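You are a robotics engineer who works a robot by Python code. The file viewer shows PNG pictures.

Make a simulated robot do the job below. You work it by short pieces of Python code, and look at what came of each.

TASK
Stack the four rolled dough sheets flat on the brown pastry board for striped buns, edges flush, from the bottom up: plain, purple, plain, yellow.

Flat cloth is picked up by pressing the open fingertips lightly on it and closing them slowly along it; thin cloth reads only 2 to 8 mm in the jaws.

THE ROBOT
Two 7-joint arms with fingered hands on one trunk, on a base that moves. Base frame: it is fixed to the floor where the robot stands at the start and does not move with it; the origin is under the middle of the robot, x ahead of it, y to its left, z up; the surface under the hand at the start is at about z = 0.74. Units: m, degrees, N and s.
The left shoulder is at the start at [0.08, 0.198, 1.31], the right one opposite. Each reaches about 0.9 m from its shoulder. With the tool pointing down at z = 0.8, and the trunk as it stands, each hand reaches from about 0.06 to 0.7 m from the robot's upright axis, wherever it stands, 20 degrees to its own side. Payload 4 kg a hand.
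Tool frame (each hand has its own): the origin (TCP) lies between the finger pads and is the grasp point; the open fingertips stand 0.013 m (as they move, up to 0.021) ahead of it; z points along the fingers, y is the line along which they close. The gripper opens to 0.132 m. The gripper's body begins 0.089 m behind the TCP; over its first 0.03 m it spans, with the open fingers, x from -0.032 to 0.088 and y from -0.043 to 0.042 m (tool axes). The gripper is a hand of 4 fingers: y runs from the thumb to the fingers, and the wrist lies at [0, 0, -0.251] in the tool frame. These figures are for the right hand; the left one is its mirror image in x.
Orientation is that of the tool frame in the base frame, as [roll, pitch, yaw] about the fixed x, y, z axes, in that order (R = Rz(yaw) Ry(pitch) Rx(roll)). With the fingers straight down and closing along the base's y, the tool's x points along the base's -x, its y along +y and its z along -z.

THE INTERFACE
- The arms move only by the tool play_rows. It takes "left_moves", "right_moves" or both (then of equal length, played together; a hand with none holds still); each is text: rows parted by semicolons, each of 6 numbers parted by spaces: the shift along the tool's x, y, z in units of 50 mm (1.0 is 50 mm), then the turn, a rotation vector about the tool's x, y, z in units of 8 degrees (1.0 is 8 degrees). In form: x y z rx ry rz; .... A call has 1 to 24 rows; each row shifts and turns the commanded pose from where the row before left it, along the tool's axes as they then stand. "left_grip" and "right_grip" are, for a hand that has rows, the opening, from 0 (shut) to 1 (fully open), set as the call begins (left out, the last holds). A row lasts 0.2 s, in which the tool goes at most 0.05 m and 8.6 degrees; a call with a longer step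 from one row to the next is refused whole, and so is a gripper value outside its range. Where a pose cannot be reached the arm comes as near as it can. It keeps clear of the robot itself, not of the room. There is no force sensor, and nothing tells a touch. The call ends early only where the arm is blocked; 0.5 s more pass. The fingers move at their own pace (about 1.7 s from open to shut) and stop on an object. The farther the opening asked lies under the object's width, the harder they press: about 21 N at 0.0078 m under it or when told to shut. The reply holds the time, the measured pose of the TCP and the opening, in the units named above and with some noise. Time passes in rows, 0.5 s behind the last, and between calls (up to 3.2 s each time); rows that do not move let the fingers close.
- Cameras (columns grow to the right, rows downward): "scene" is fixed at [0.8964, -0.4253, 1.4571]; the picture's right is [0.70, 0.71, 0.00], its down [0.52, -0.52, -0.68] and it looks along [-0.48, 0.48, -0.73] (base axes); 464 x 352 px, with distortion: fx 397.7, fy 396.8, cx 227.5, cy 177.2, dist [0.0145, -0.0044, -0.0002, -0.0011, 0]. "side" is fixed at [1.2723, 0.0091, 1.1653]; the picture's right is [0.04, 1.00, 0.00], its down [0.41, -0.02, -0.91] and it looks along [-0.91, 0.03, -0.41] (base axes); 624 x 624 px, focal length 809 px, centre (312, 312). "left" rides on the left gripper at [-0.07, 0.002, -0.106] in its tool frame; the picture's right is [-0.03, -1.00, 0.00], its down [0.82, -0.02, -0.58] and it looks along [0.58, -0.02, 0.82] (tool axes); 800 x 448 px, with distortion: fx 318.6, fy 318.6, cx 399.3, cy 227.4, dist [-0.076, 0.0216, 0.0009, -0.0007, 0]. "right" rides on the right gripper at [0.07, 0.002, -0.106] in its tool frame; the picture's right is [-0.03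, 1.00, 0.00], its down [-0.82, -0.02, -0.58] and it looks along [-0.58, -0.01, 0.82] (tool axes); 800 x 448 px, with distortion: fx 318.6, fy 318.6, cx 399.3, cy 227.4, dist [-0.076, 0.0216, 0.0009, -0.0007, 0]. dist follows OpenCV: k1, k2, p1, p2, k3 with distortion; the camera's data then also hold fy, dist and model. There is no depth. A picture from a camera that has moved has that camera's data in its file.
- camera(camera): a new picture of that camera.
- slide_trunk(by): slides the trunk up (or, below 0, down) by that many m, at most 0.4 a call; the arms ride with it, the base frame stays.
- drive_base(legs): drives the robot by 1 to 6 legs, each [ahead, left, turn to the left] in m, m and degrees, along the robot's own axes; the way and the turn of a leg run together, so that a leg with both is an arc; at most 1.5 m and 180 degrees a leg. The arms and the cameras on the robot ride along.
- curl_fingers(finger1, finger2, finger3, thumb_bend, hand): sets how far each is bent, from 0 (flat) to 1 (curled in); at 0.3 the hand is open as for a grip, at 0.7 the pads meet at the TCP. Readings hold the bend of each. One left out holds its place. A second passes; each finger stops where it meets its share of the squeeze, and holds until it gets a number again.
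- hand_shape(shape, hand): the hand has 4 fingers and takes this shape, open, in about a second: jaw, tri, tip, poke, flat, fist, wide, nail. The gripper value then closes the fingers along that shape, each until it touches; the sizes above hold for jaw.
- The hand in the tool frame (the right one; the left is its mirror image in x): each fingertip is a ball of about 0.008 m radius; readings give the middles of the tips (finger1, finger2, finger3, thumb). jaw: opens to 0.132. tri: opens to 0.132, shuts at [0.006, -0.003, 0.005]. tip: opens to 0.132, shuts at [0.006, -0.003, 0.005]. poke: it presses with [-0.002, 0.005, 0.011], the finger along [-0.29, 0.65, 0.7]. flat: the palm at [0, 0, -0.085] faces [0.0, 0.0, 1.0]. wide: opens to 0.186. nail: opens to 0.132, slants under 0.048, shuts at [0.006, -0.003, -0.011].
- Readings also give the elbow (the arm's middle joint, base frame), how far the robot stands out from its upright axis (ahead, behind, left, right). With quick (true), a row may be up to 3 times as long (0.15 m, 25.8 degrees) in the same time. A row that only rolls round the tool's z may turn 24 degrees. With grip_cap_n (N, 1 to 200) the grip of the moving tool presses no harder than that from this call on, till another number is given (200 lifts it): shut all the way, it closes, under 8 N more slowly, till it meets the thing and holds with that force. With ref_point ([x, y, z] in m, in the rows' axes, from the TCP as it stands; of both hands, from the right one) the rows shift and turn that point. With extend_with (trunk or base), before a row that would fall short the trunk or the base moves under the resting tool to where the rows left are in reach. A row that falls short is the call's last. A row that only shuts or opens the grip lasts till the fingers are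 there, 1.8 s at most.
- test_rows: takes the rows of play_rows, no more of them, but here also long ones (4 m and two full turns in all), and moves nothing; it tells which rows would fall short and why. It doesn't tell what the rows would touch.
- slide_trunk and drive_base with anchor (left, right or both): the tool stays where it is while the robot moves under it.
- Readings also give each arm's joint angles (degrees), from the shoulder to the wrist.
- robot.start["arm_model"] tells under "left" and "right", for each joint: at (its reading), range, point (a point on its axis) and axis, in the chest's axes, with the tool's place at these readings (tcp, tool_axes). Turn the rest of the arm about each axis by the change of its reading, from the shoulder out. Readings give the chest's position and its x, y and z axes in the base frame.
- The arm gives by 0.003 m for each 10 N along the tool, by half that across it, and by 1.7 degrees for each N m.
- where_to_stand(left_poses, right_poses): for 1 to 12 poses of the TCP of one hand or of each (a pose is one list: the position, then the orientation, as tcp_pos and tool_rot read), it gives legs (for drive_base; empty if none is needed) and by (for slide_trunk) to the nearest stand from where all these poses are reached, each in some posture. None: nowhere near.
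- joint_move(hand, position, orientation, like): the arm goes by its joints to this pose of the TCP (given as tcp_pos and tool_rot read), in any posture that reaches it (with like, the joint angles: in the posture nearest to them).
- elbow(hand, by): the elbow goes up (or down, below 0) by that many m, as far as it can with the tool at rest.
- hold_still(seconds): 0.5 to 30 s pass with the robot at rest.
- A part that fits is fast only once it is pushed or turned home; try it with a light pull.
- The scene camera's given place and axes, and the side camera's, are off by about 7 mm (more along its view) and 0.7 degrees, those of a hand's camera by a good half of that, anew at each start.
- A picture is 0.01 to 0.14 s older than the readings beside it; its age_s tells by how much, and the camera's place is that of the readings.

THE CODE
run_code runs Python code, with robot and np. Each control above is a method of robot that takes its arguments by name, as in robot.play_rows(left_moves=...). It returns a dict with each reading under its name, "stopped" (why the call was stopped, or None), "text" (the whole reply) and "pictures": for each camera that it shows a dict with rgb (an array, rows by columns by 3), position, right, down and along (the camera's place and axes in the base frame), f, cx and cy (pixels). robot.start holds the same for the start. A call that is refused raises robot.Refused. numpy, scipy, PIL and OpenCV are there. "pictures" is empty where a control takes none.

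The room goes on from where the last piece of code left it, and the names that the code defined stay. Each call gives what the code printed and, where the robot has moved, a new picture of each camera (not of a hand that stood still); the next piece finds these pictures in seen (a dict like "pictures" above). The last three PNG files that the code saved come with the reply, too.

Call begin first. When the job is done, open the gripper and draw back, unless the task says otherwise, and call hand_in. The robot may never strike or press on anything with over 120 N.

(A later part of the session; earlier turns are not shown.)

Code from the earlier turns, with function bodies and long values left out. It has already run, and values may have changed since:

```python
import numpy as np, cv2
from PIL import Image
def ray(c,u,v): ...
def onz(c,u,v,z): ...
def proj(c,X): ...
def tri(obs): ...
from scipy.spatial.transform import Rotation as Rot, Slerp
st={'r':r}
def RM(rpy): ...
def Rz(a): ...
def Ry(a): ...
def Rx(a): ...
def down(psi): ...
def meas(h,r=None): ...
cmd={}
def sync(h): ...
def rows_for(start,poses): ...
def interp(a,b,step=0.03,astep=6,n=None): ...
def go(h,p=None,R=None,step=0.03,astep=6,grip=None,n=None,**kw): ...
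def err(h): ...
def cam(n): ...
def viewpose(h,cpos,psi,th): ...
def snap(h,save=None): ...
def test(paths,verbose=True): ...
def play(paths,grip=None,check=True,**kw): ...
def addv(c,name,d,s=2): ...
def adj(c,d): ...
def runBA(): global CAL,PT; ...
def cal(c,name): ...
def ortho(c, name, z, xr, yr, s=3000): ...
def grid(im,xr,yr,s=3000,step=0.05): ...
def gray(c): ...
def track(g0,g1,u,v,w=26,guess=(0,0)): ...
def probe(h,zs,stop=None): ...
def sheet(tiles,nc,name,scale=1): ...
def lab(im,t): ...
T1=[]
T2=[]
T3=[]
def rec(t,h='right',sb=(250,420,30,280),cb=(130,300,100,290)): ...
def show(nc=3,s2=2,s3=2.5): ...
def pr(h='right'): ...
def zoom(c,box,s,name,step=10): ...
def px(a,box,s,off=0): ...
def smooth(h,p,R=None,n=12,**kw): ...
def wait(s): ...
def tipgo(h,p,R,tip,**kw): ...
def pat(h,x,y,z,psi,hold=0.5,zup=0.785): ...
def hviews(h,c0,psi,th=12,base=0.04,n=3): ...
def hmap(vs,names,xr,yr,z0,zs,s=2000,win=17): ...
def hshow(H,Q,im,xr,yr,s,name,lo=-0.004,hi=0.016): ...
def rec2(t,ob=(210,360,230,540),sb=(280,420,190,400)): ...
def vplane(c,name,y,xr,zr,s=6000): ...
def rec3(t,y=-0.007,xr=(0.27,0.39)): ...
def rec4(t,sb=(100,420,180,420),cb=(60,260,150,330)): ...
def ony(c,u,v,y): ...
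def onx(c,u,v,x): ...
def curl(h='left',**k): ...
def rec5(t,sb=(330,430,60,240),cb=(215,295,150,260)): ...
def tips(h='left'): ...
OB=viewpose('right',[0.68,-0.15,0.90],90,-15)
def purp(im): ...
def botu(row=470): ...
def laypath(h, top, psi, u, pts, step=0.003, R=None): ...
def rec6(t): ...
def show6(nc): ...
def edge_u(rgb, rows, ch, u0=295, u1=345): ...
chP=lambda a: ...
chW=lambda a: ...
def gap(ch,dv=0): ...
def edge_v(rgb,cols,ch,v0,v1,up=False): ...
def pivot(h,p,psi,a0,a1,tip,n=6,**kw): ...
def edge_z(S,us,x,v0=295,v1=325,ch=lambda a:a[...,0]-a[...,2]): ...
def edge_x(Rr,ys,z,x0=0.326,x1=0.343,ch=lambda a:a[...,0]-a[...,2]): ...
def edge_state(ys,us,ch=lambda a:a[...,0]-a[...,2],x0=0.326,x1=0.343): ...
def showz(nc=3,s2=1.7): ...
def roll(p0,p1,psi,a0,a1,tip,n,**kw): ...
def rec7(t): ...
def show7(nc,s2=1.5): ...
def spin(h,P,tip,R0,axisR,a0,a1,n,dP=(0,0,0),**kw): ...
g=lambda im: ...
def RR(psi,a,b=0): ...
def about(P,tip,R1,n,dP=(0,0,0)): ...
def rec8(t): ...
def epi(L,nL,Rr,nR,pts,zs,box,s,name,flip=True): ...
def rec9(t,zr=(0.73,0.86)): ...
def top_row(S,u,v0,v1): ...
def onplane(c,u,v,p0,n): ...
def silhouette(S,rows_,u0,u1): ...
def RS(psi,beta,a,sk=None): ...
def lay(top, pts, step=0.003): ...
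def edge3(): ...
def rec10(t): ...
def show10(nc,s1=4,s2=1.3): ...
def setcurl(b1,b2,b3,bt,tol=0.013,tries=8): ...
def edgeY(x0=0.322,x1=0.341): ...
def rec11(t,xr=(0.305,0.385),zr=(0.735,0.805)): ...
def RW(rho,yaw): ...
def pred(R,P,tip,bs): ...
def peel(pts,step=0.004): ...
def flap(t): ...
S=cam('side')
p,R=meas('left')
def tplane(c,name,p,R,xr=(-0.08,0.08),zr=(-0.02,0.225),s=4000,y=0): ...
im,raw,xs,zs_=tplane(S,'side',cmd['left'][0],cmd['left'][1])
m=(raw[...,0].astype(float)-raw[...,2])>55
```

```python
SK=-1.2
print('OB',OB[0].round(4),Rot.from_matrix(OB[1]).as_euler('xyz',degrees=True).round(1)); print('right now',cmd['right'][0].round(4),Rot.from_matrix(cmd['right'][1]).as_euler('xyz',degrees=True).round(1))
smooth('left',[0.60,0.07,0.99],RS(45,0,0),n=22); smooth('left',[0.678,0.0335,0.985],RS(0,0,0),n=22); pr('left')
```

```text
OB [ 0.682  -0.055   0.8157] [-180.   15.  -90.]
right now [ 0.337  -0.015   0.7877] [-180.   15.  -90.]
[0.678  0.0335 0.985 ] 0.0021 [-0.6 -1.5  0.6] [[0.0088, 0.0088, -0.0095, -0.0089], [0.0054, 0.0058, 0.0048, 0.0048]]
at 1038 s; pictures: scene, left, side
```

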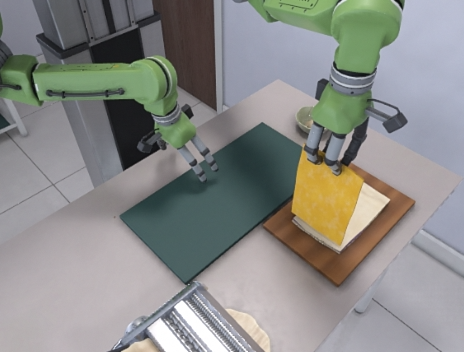

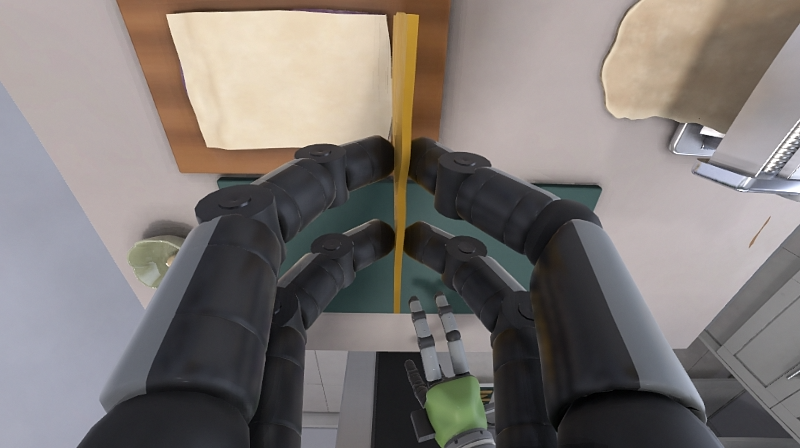

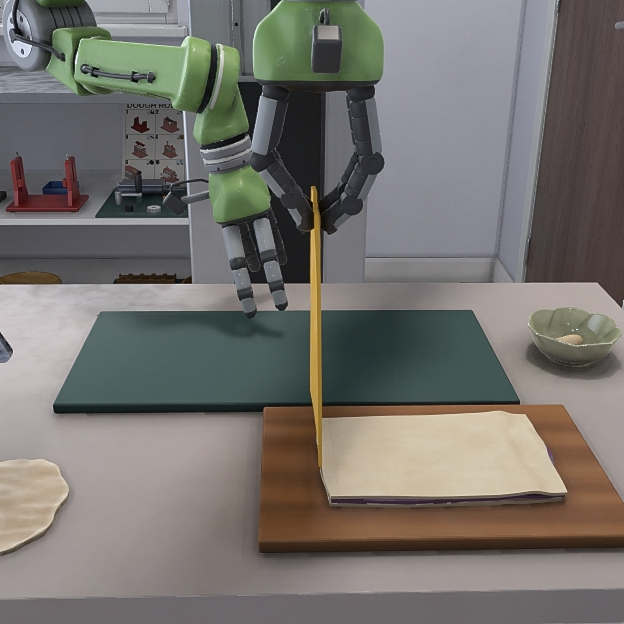

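```python
for p_ in ([0.337,-0.04,0.84],[0.35,-0.13,0.86],[0.47,-0.14,0.90],[0.62,-0.08,0.88]):
    go('right',p_,OB[1],step=0.025)
go('right',OB[0],OB[1],step=0.015); pr('right')
top4=np.array([0.678,0.0335,0.9625])
smooth('left',top4+[0,0,0.008],RS(-0.5,0,-7),n=12); wait(8); pr('left')
Rr=cam('right'); S=cam('side')
im=vplane(Rr,'right',0.036,(0.60,0.76),(0.745,0.80),8000) if False else None
def yplane(c,name,y,xr,zr,s=8000):
    xs=np.arange(xr[0],xr[1],1/s); zs_=np.arange(zr[1],zr[0],-1/s)
    return vplane(c,name,y,xr,zr,s)
Image.fromarray(vplane(Rr,'right',0.036,(0.60,0.76),(0.745,0.81),10000)).save('a.png')
Image.fromarray(cv2.resize(S['rgb'][390:530,290:430],None,fx=6,fy=6,interpolation=cv2.INTER_CUBIC)).save('b.png')
```

```text
[ 0.682  -0.055   0.8157] 0.1307 [-2.5 -0.3  3.4] [[0.0736, 0.0736, -0.0745, -0.0736], [0.0053, 0.0064, 0.0056, 0.0056]]
[0.678  0.0335 0.9705] 0.0021 [-0.5 -0.9 -0.3] [[0.0105, 0.0088, -0.0095, -0.0063], [0.0052, 0.0058, 0.0048, 0.0045]]
at 1060 s; pictures: scene, right, left, side, a.png, b.png
```

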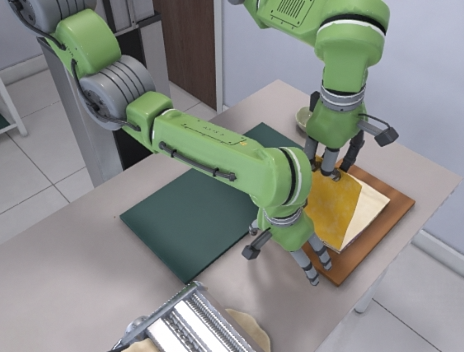

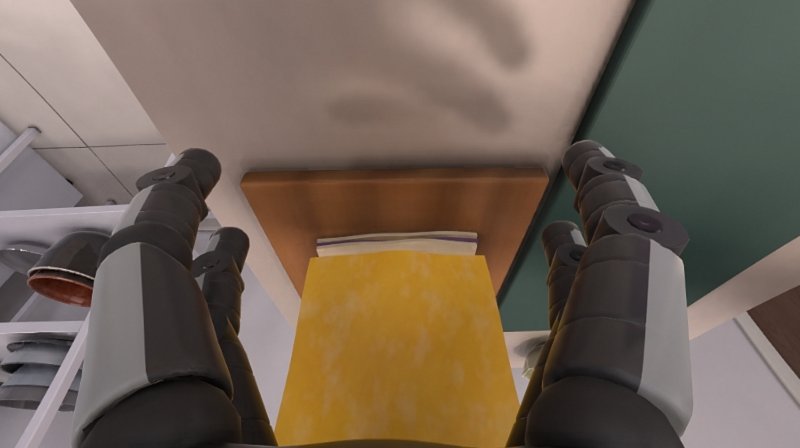

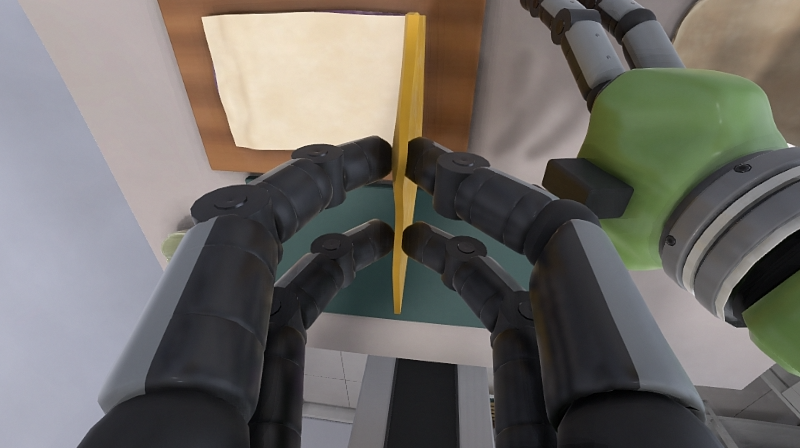

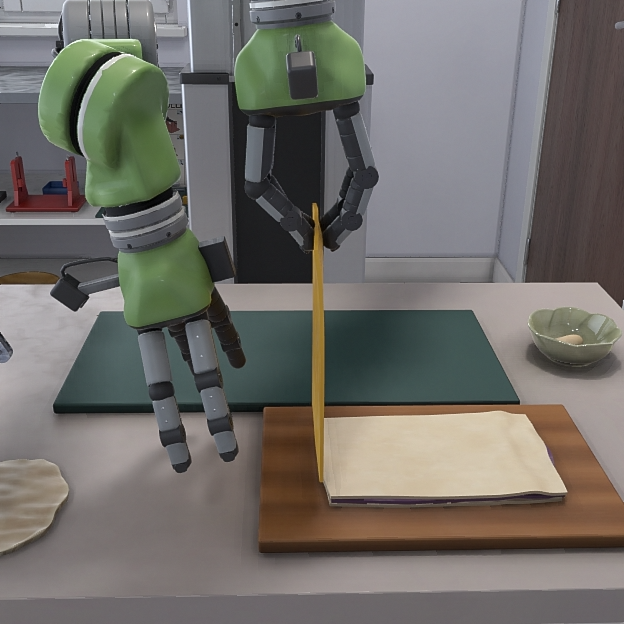

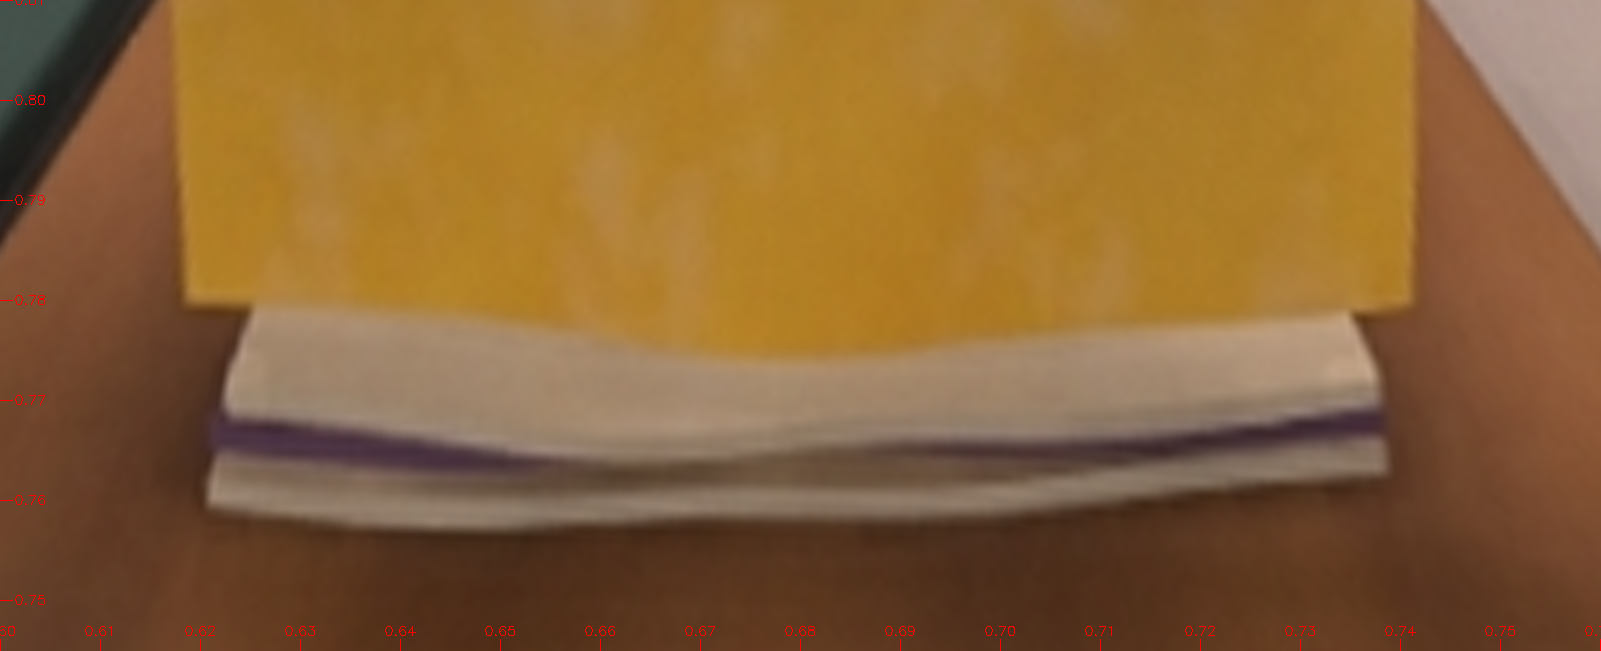

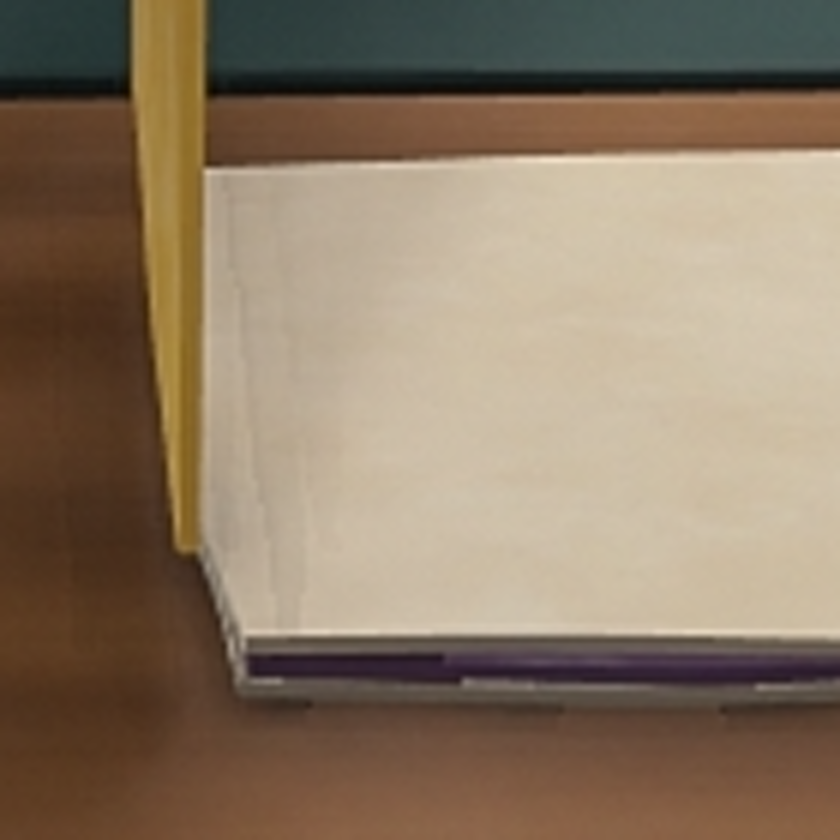

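```python
c=cal(S,'side')
print('far corner -y face',onx(c,290+175/6-0.42,390+552/6-0.42,0.741).round(4),'+y face',onx(c,290+199/6-0.42,390+552/6-0.42,0.741).round(4))
print('near edge -y face',onx(c,290+132/6-0.42,390+50/6-0.42,0.6185).round(4))
print('layer3 far corner',onx(c,290+246/6-0.42,390+635/6-0.42,0.741).round(4),'layer1',onx(c,290+238/6-0.42,390+690/6-0.42,0.741).round(4))
print(edge3())
print(proj(c,[0.6185,0.034,0.776]),proj(c,[0.68,0.034,0.771]))
print(st['r']['left_bend'],st['r']['left_fingertips'])
L=cam('left'); Image.fromarray(cv2.resize(L['rgb'][0:330,300:500],None,fx=3,fy=3,interpolation=cv2.INTER_CUBIC)).save('a.png')
```

```text
far corner -y face [0.741  0.0346 0.7802] +y face [0.741  0.0379 0.7801]
near edge -y face [0.6185 0.0333 0.7864]
layer3 far corner [0.741  0.0444 0.7665] layer1 [0.741  0.0435 0.7574]
[323.45249993 323.2760089  323.18473691 322.90646267 323.99590164
 326.76721686]
[[312.23057629 407.49964891]] [[314.79523076 448.59493006]]
[0.69, 0.69, 0.7, 0.7] [[-0.0178, 0.0105, 0.0052], [0.0184, 0.0088, 0.0058], [0.0184, -0.0095, 0.0048], [-0.0182, -0.0063, 0.0045]]
at 1060 s; pictures: a.png
```

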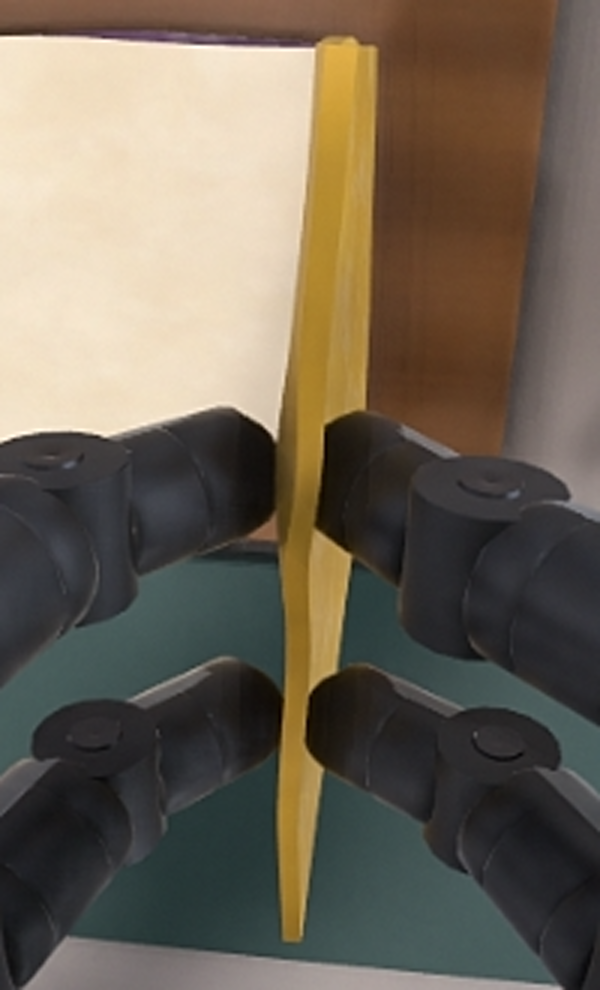

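```python
top4=np.array([0.678,0.0335,0.964])
def rec12(t):
    T1.append(lab(vplane(cam('right'),'right',0.037,(0.605,0.755),(0.752,0.792),6000),t)); T2.append(lab(cam('side')['rgb'][390:530,290:430],t))
def show12(nc):
    sheet(T1,2,'a.png'); sheet(T2,nc,'b.png',4.5); T1.clear(); T2.clear()
ps_=-0.5
lay(top4,[(0,0,0,ps_,0,-7),(0.001,-0.002,0,ps_,0,-7)],0.002); wait(0.8); rec12('0')
lay(top4,[(0.004,-0.0028,0,ps_,0,-7),(0.008,-0.003,0,ps_,0,-7)],0.002); wait(0.5); rec12('8')
lay(top4,[(0.015,-0.0037,0,ps_,0,-7),(0.027,-0.0052,0,ps_,0,-7)],0.003); wait(0.5); rec12('27'); pr('left')
show12(3)
```

```text
[0.678  0.0605 0.9588] 0.0021 [ 1.1 -2.3  1.1] [[0.0105, 0.0088, -0.0095, -0.0063], [0.0052, 0.0058, 0.0048, 0.0045]]
at 1068 s; pictures: scene, left, side, a.png, b.png
```

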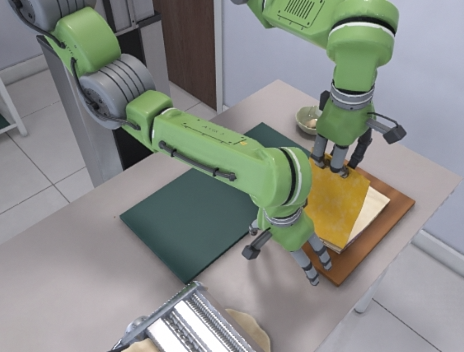

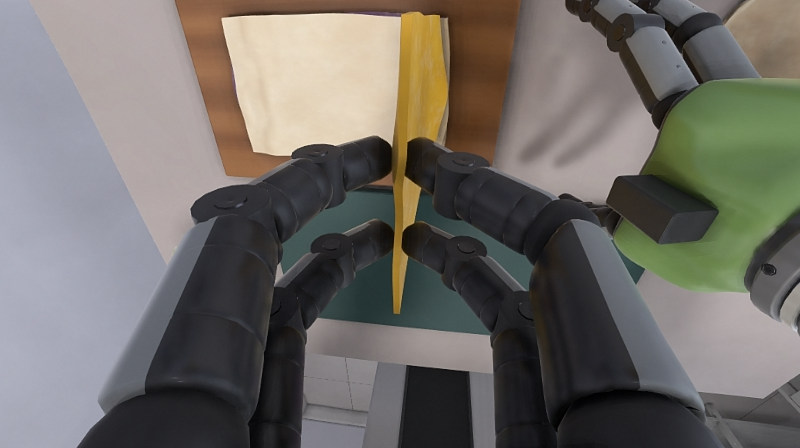

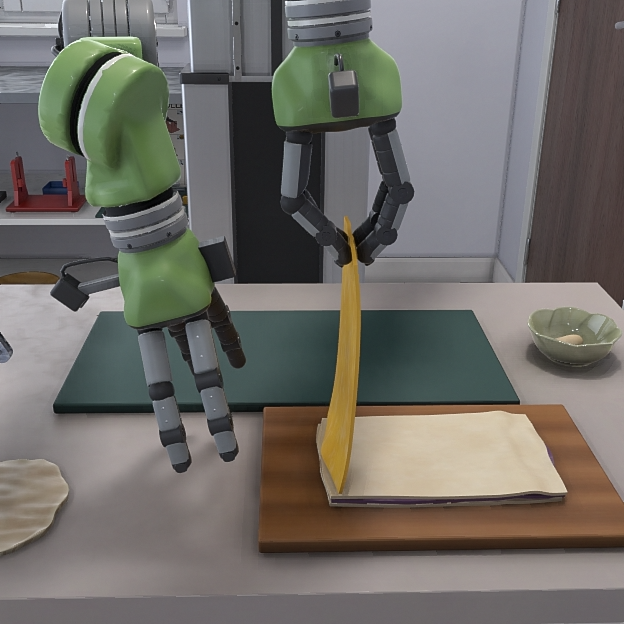

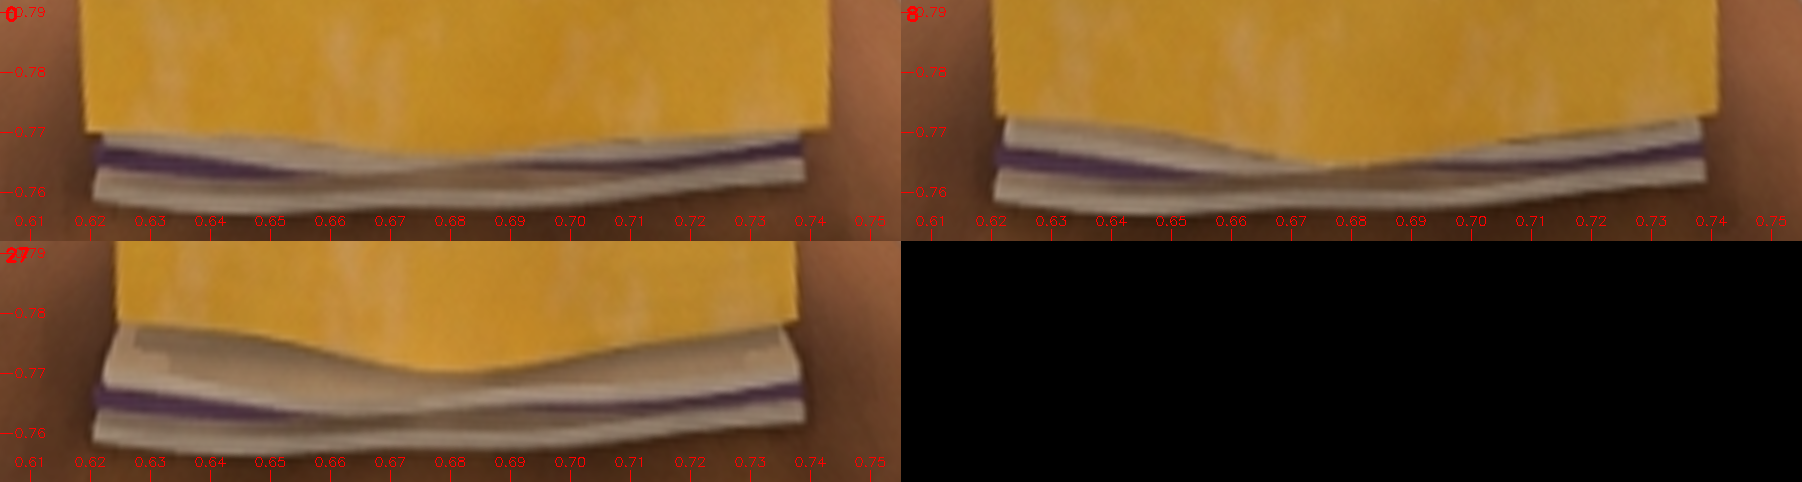

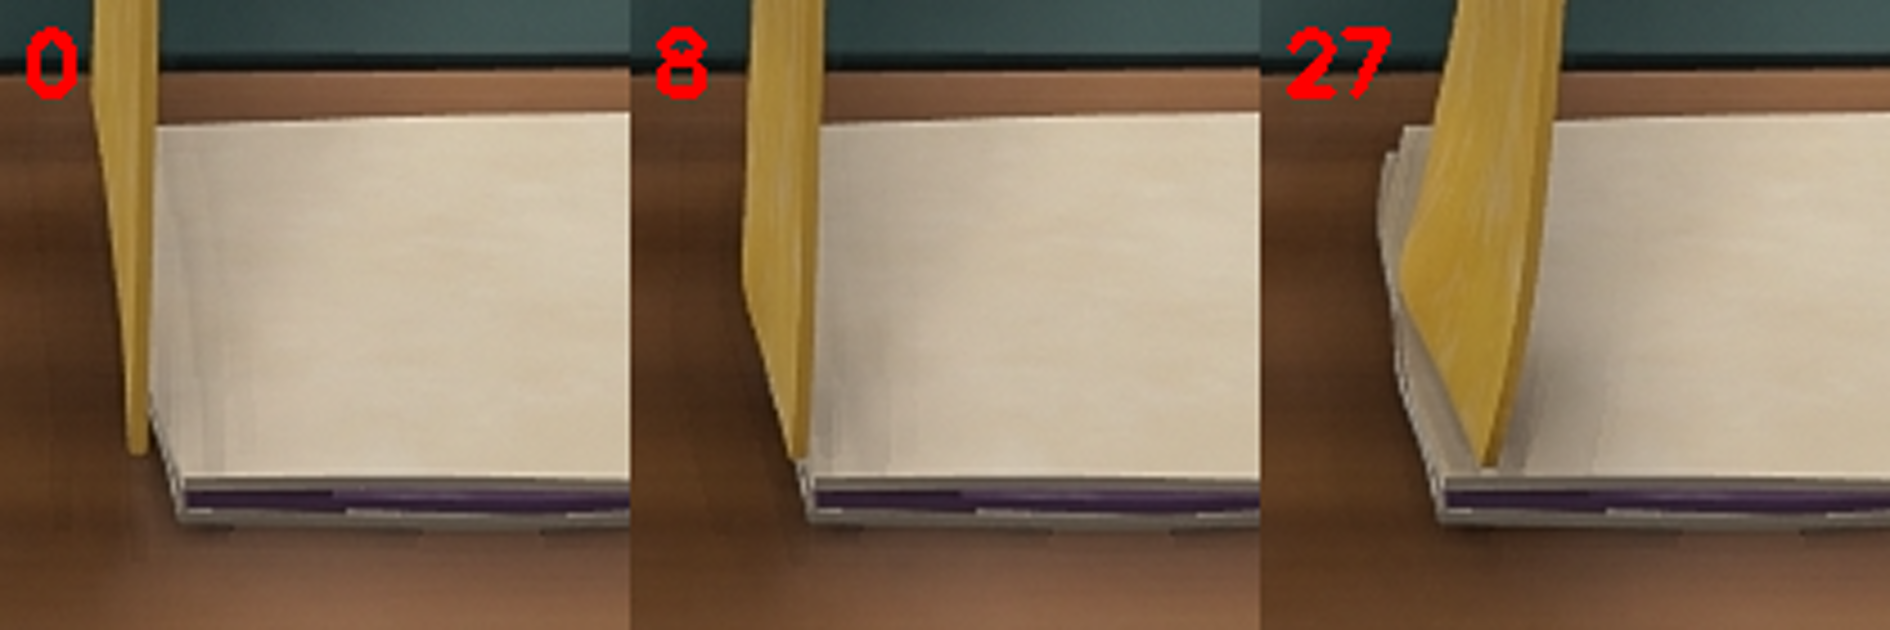

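```python
lay(top4,[(0.015,0.000,0,ps_,0,-7),(0.006,0.004,0,ps_,0,-7),(0,0.006,0,ps_,0,-7)],0.002); wait(6)
lay(top4,[(0,0,0,ps_,0,-7),(0.0005,-0.003,0,ps_,0,-7)],0.002); wait(0.8); rec12('0')
lay(top4,[(0.004,-0.0042,0,ps_,0,-7),(0.008,-0.0047,0,ps_,0,-7)],0.002); wait(0.5); rec12('8')
lay(top4,[(0.015,-0.0058,0,ps_,0,-7)],0.003); wait(0.5); rec12('15')
lay(top4,[(0.027,-0.0082,0,ps_,0,-7)],0.003); wait(0.5); rec12('27'); pr('left')
show12(2)
```

```text
[0.678  0.0605 0.9558] 0.0021 [ 0.4 -0.5 -0.3] [[0.0105, 0.0088, -0.0095, -0.0063], [0.0052, 0.0058, 0.0048, 0.0045]]
at 1086 s; pictures: scene, left, side, a.png, b.png
```

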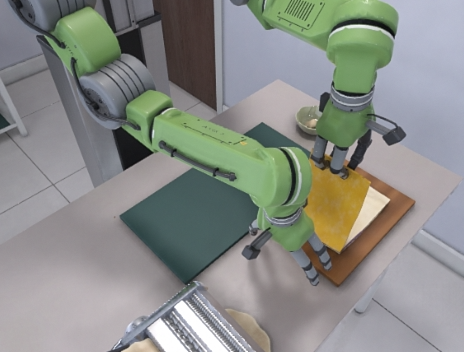

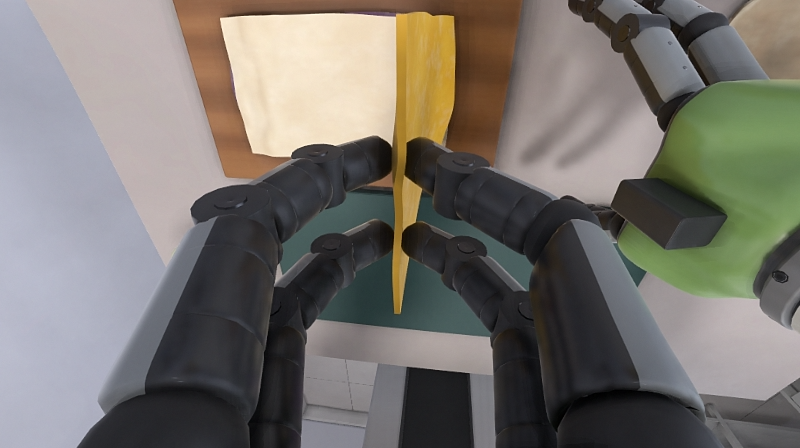

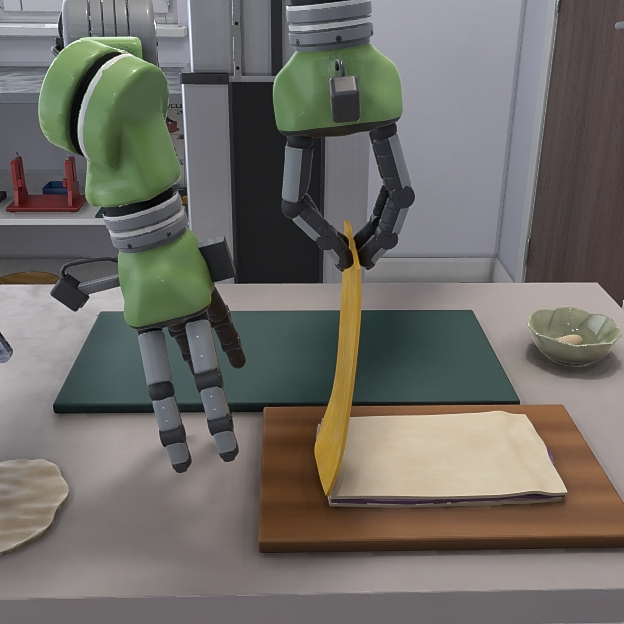

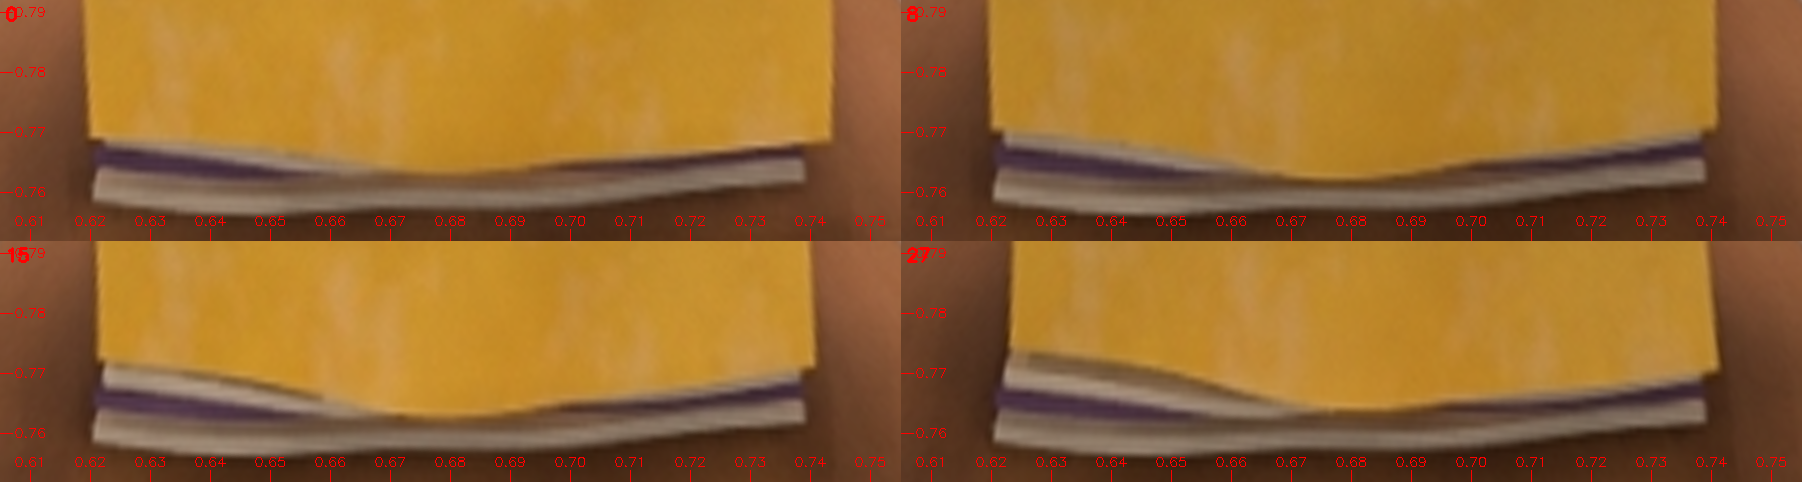

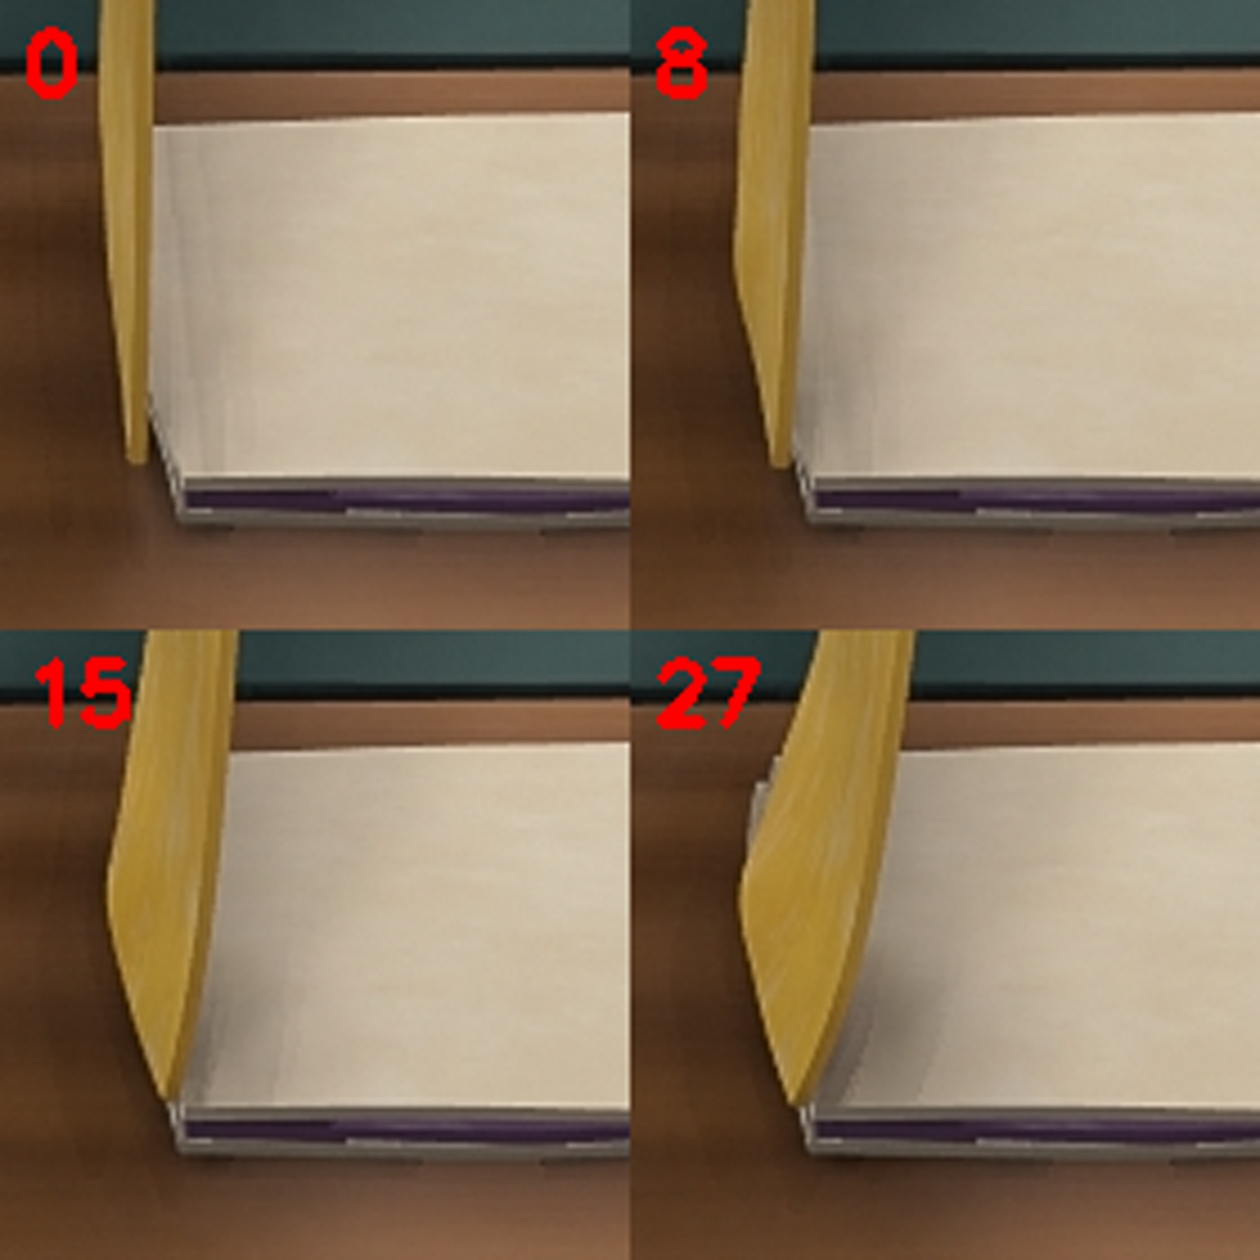

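```python
lay(top4,[(0.035,-0.0135,0,1.0,0,-5)],0.003); wait(0.5); rec12('35')
lay(top4,[(0.046,-0.023,0,1.5,0,-3)],0.003); wait(0.5); rec12('46')
lay(top4,[(0.06,-0.035,0,1.2,3,0)],0.003); wait(0.5); rec12('60')
lay(top4,[(0.077,-0.051,0,0.6,6,0)],0.003); wait(0.5); rec12('77'); pr('left')
show12(2)
```

```text
[0.678  0.1105 0.913 ] 0.0019 [ 1.3 -1.3  0.6] [[0.0105, 0.0088, -0.0095, -0.0063], [0.0052, 0.0058, 0.0048, 0.0045]]
at 1096 s; pictures: scene, left, side, a.png, b.png
```

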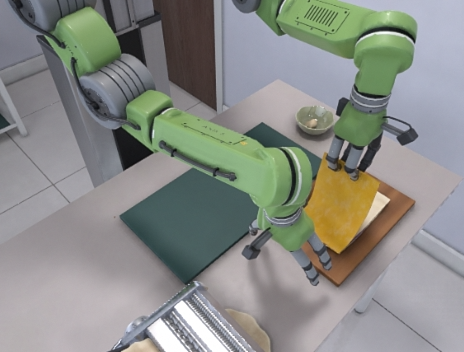

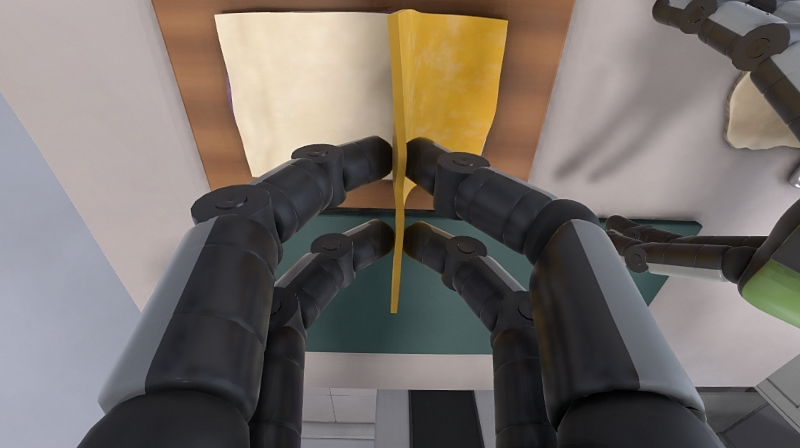

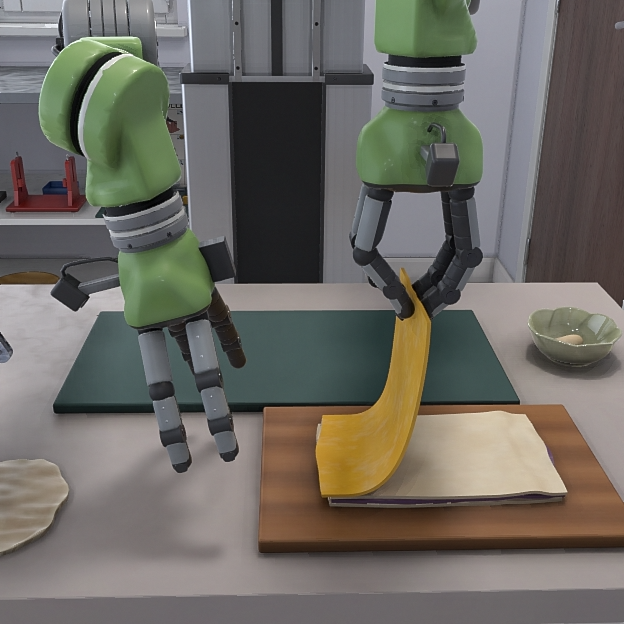

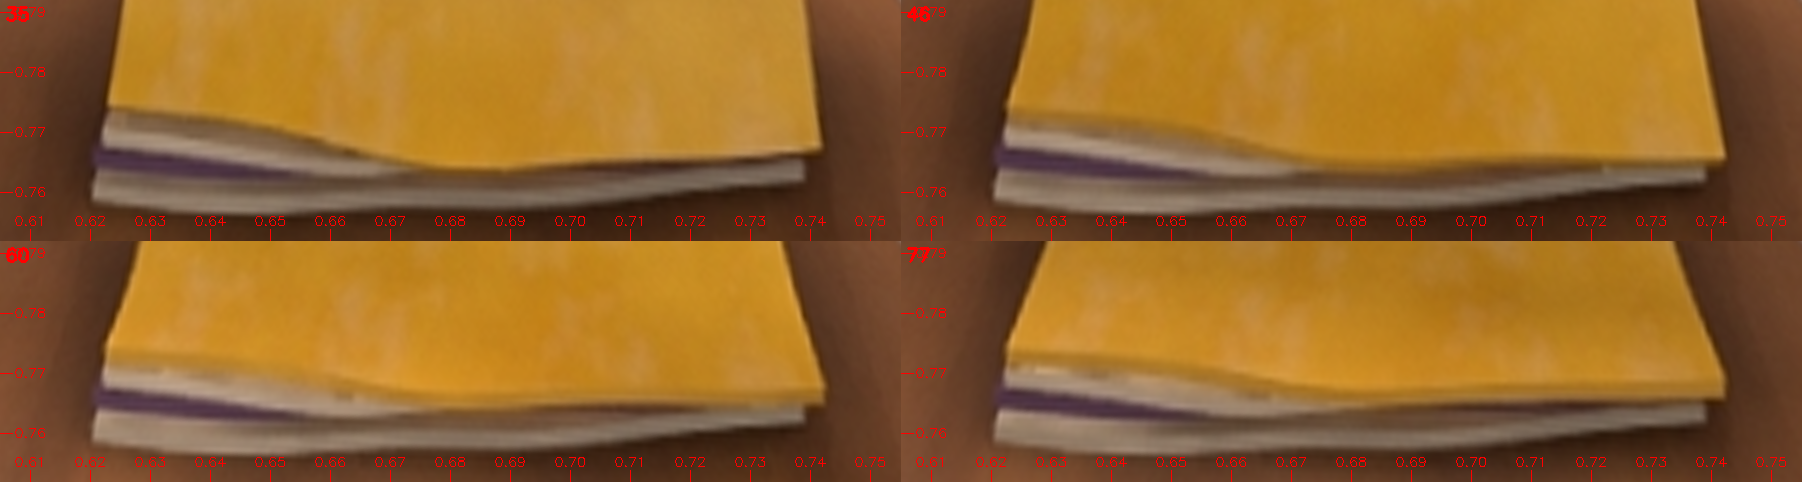

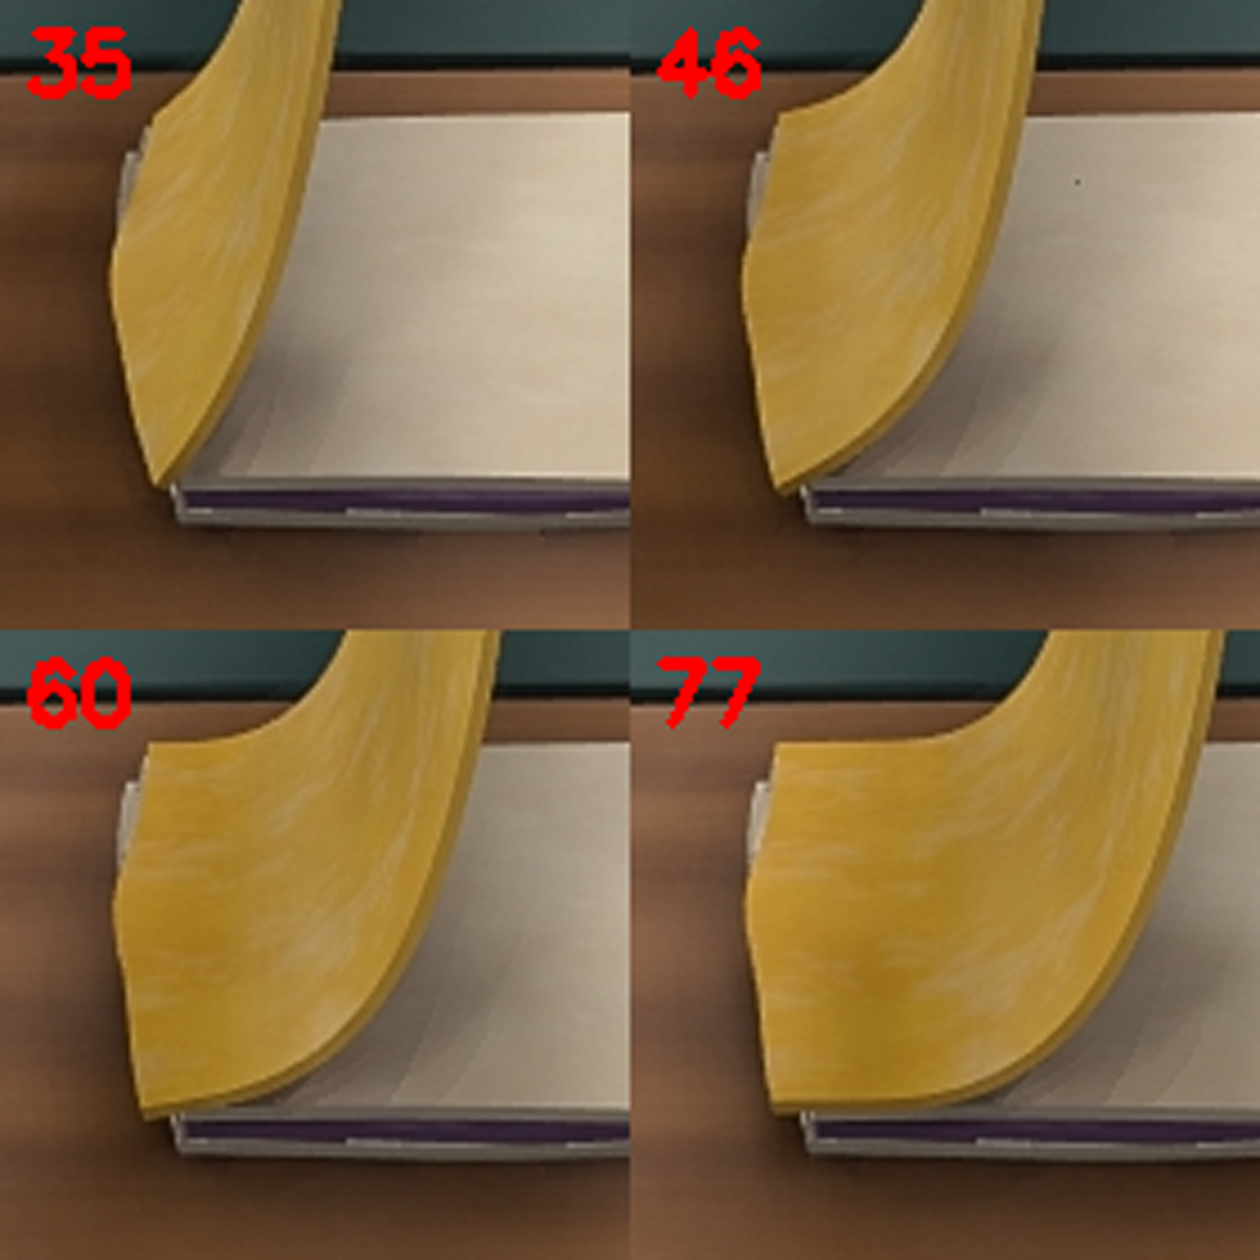

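```python
def unlay(frm):
    pts=[(0.06,-0.035,0,1.2,3,0),(0.046,-0.023,0,1.3,0,-3),(0.035,-0.0135,0,1.0,0,-5),(0.025,-0.007,0,1,0,-7),(0.012,-0.002,0,1,0,-7),(0.004,0.003,0,1,0,-7),(0,0.006,0,1.3,0,-7)]
    lay(top4,[p for p in pts if p[0]<frm],0.003)
unlay(0.077); wait(6)
ps_=1.3
lay(top4,[(0,0,0,ps_,0,-7),(0.0005,-0.0027,0,ps_,0,-7)],0.002); wait(0.8); rec12('0')
lay(top4,[(0.004,-0.0037,0,ps_,0,-7),(0.008,-0.0042,0,ps_,0,-7)],0.002); wait(0.5); rec12('8')
lay(top4,[(0.015,-0.0051,0,ps_,0,-7)],0.003); wait(0.5); rec12('15')
lay(top4,[(0.027,-0.0070,0,ps_,0,-7)],0.003); wait(0.5); rec12('27'); pr('left')
show12(2)
```

```text
[0.678  0.0605 0.957 ] 0.0019 [ 0.5 -1.7  0.9] [[0.0105, 0.0088, -0.0095, -0.0063], [0.0052, 0.0058, 0.0048, 0.0045]]
at 1118 s; pictures: scene, left, side, a.png, b.png
```

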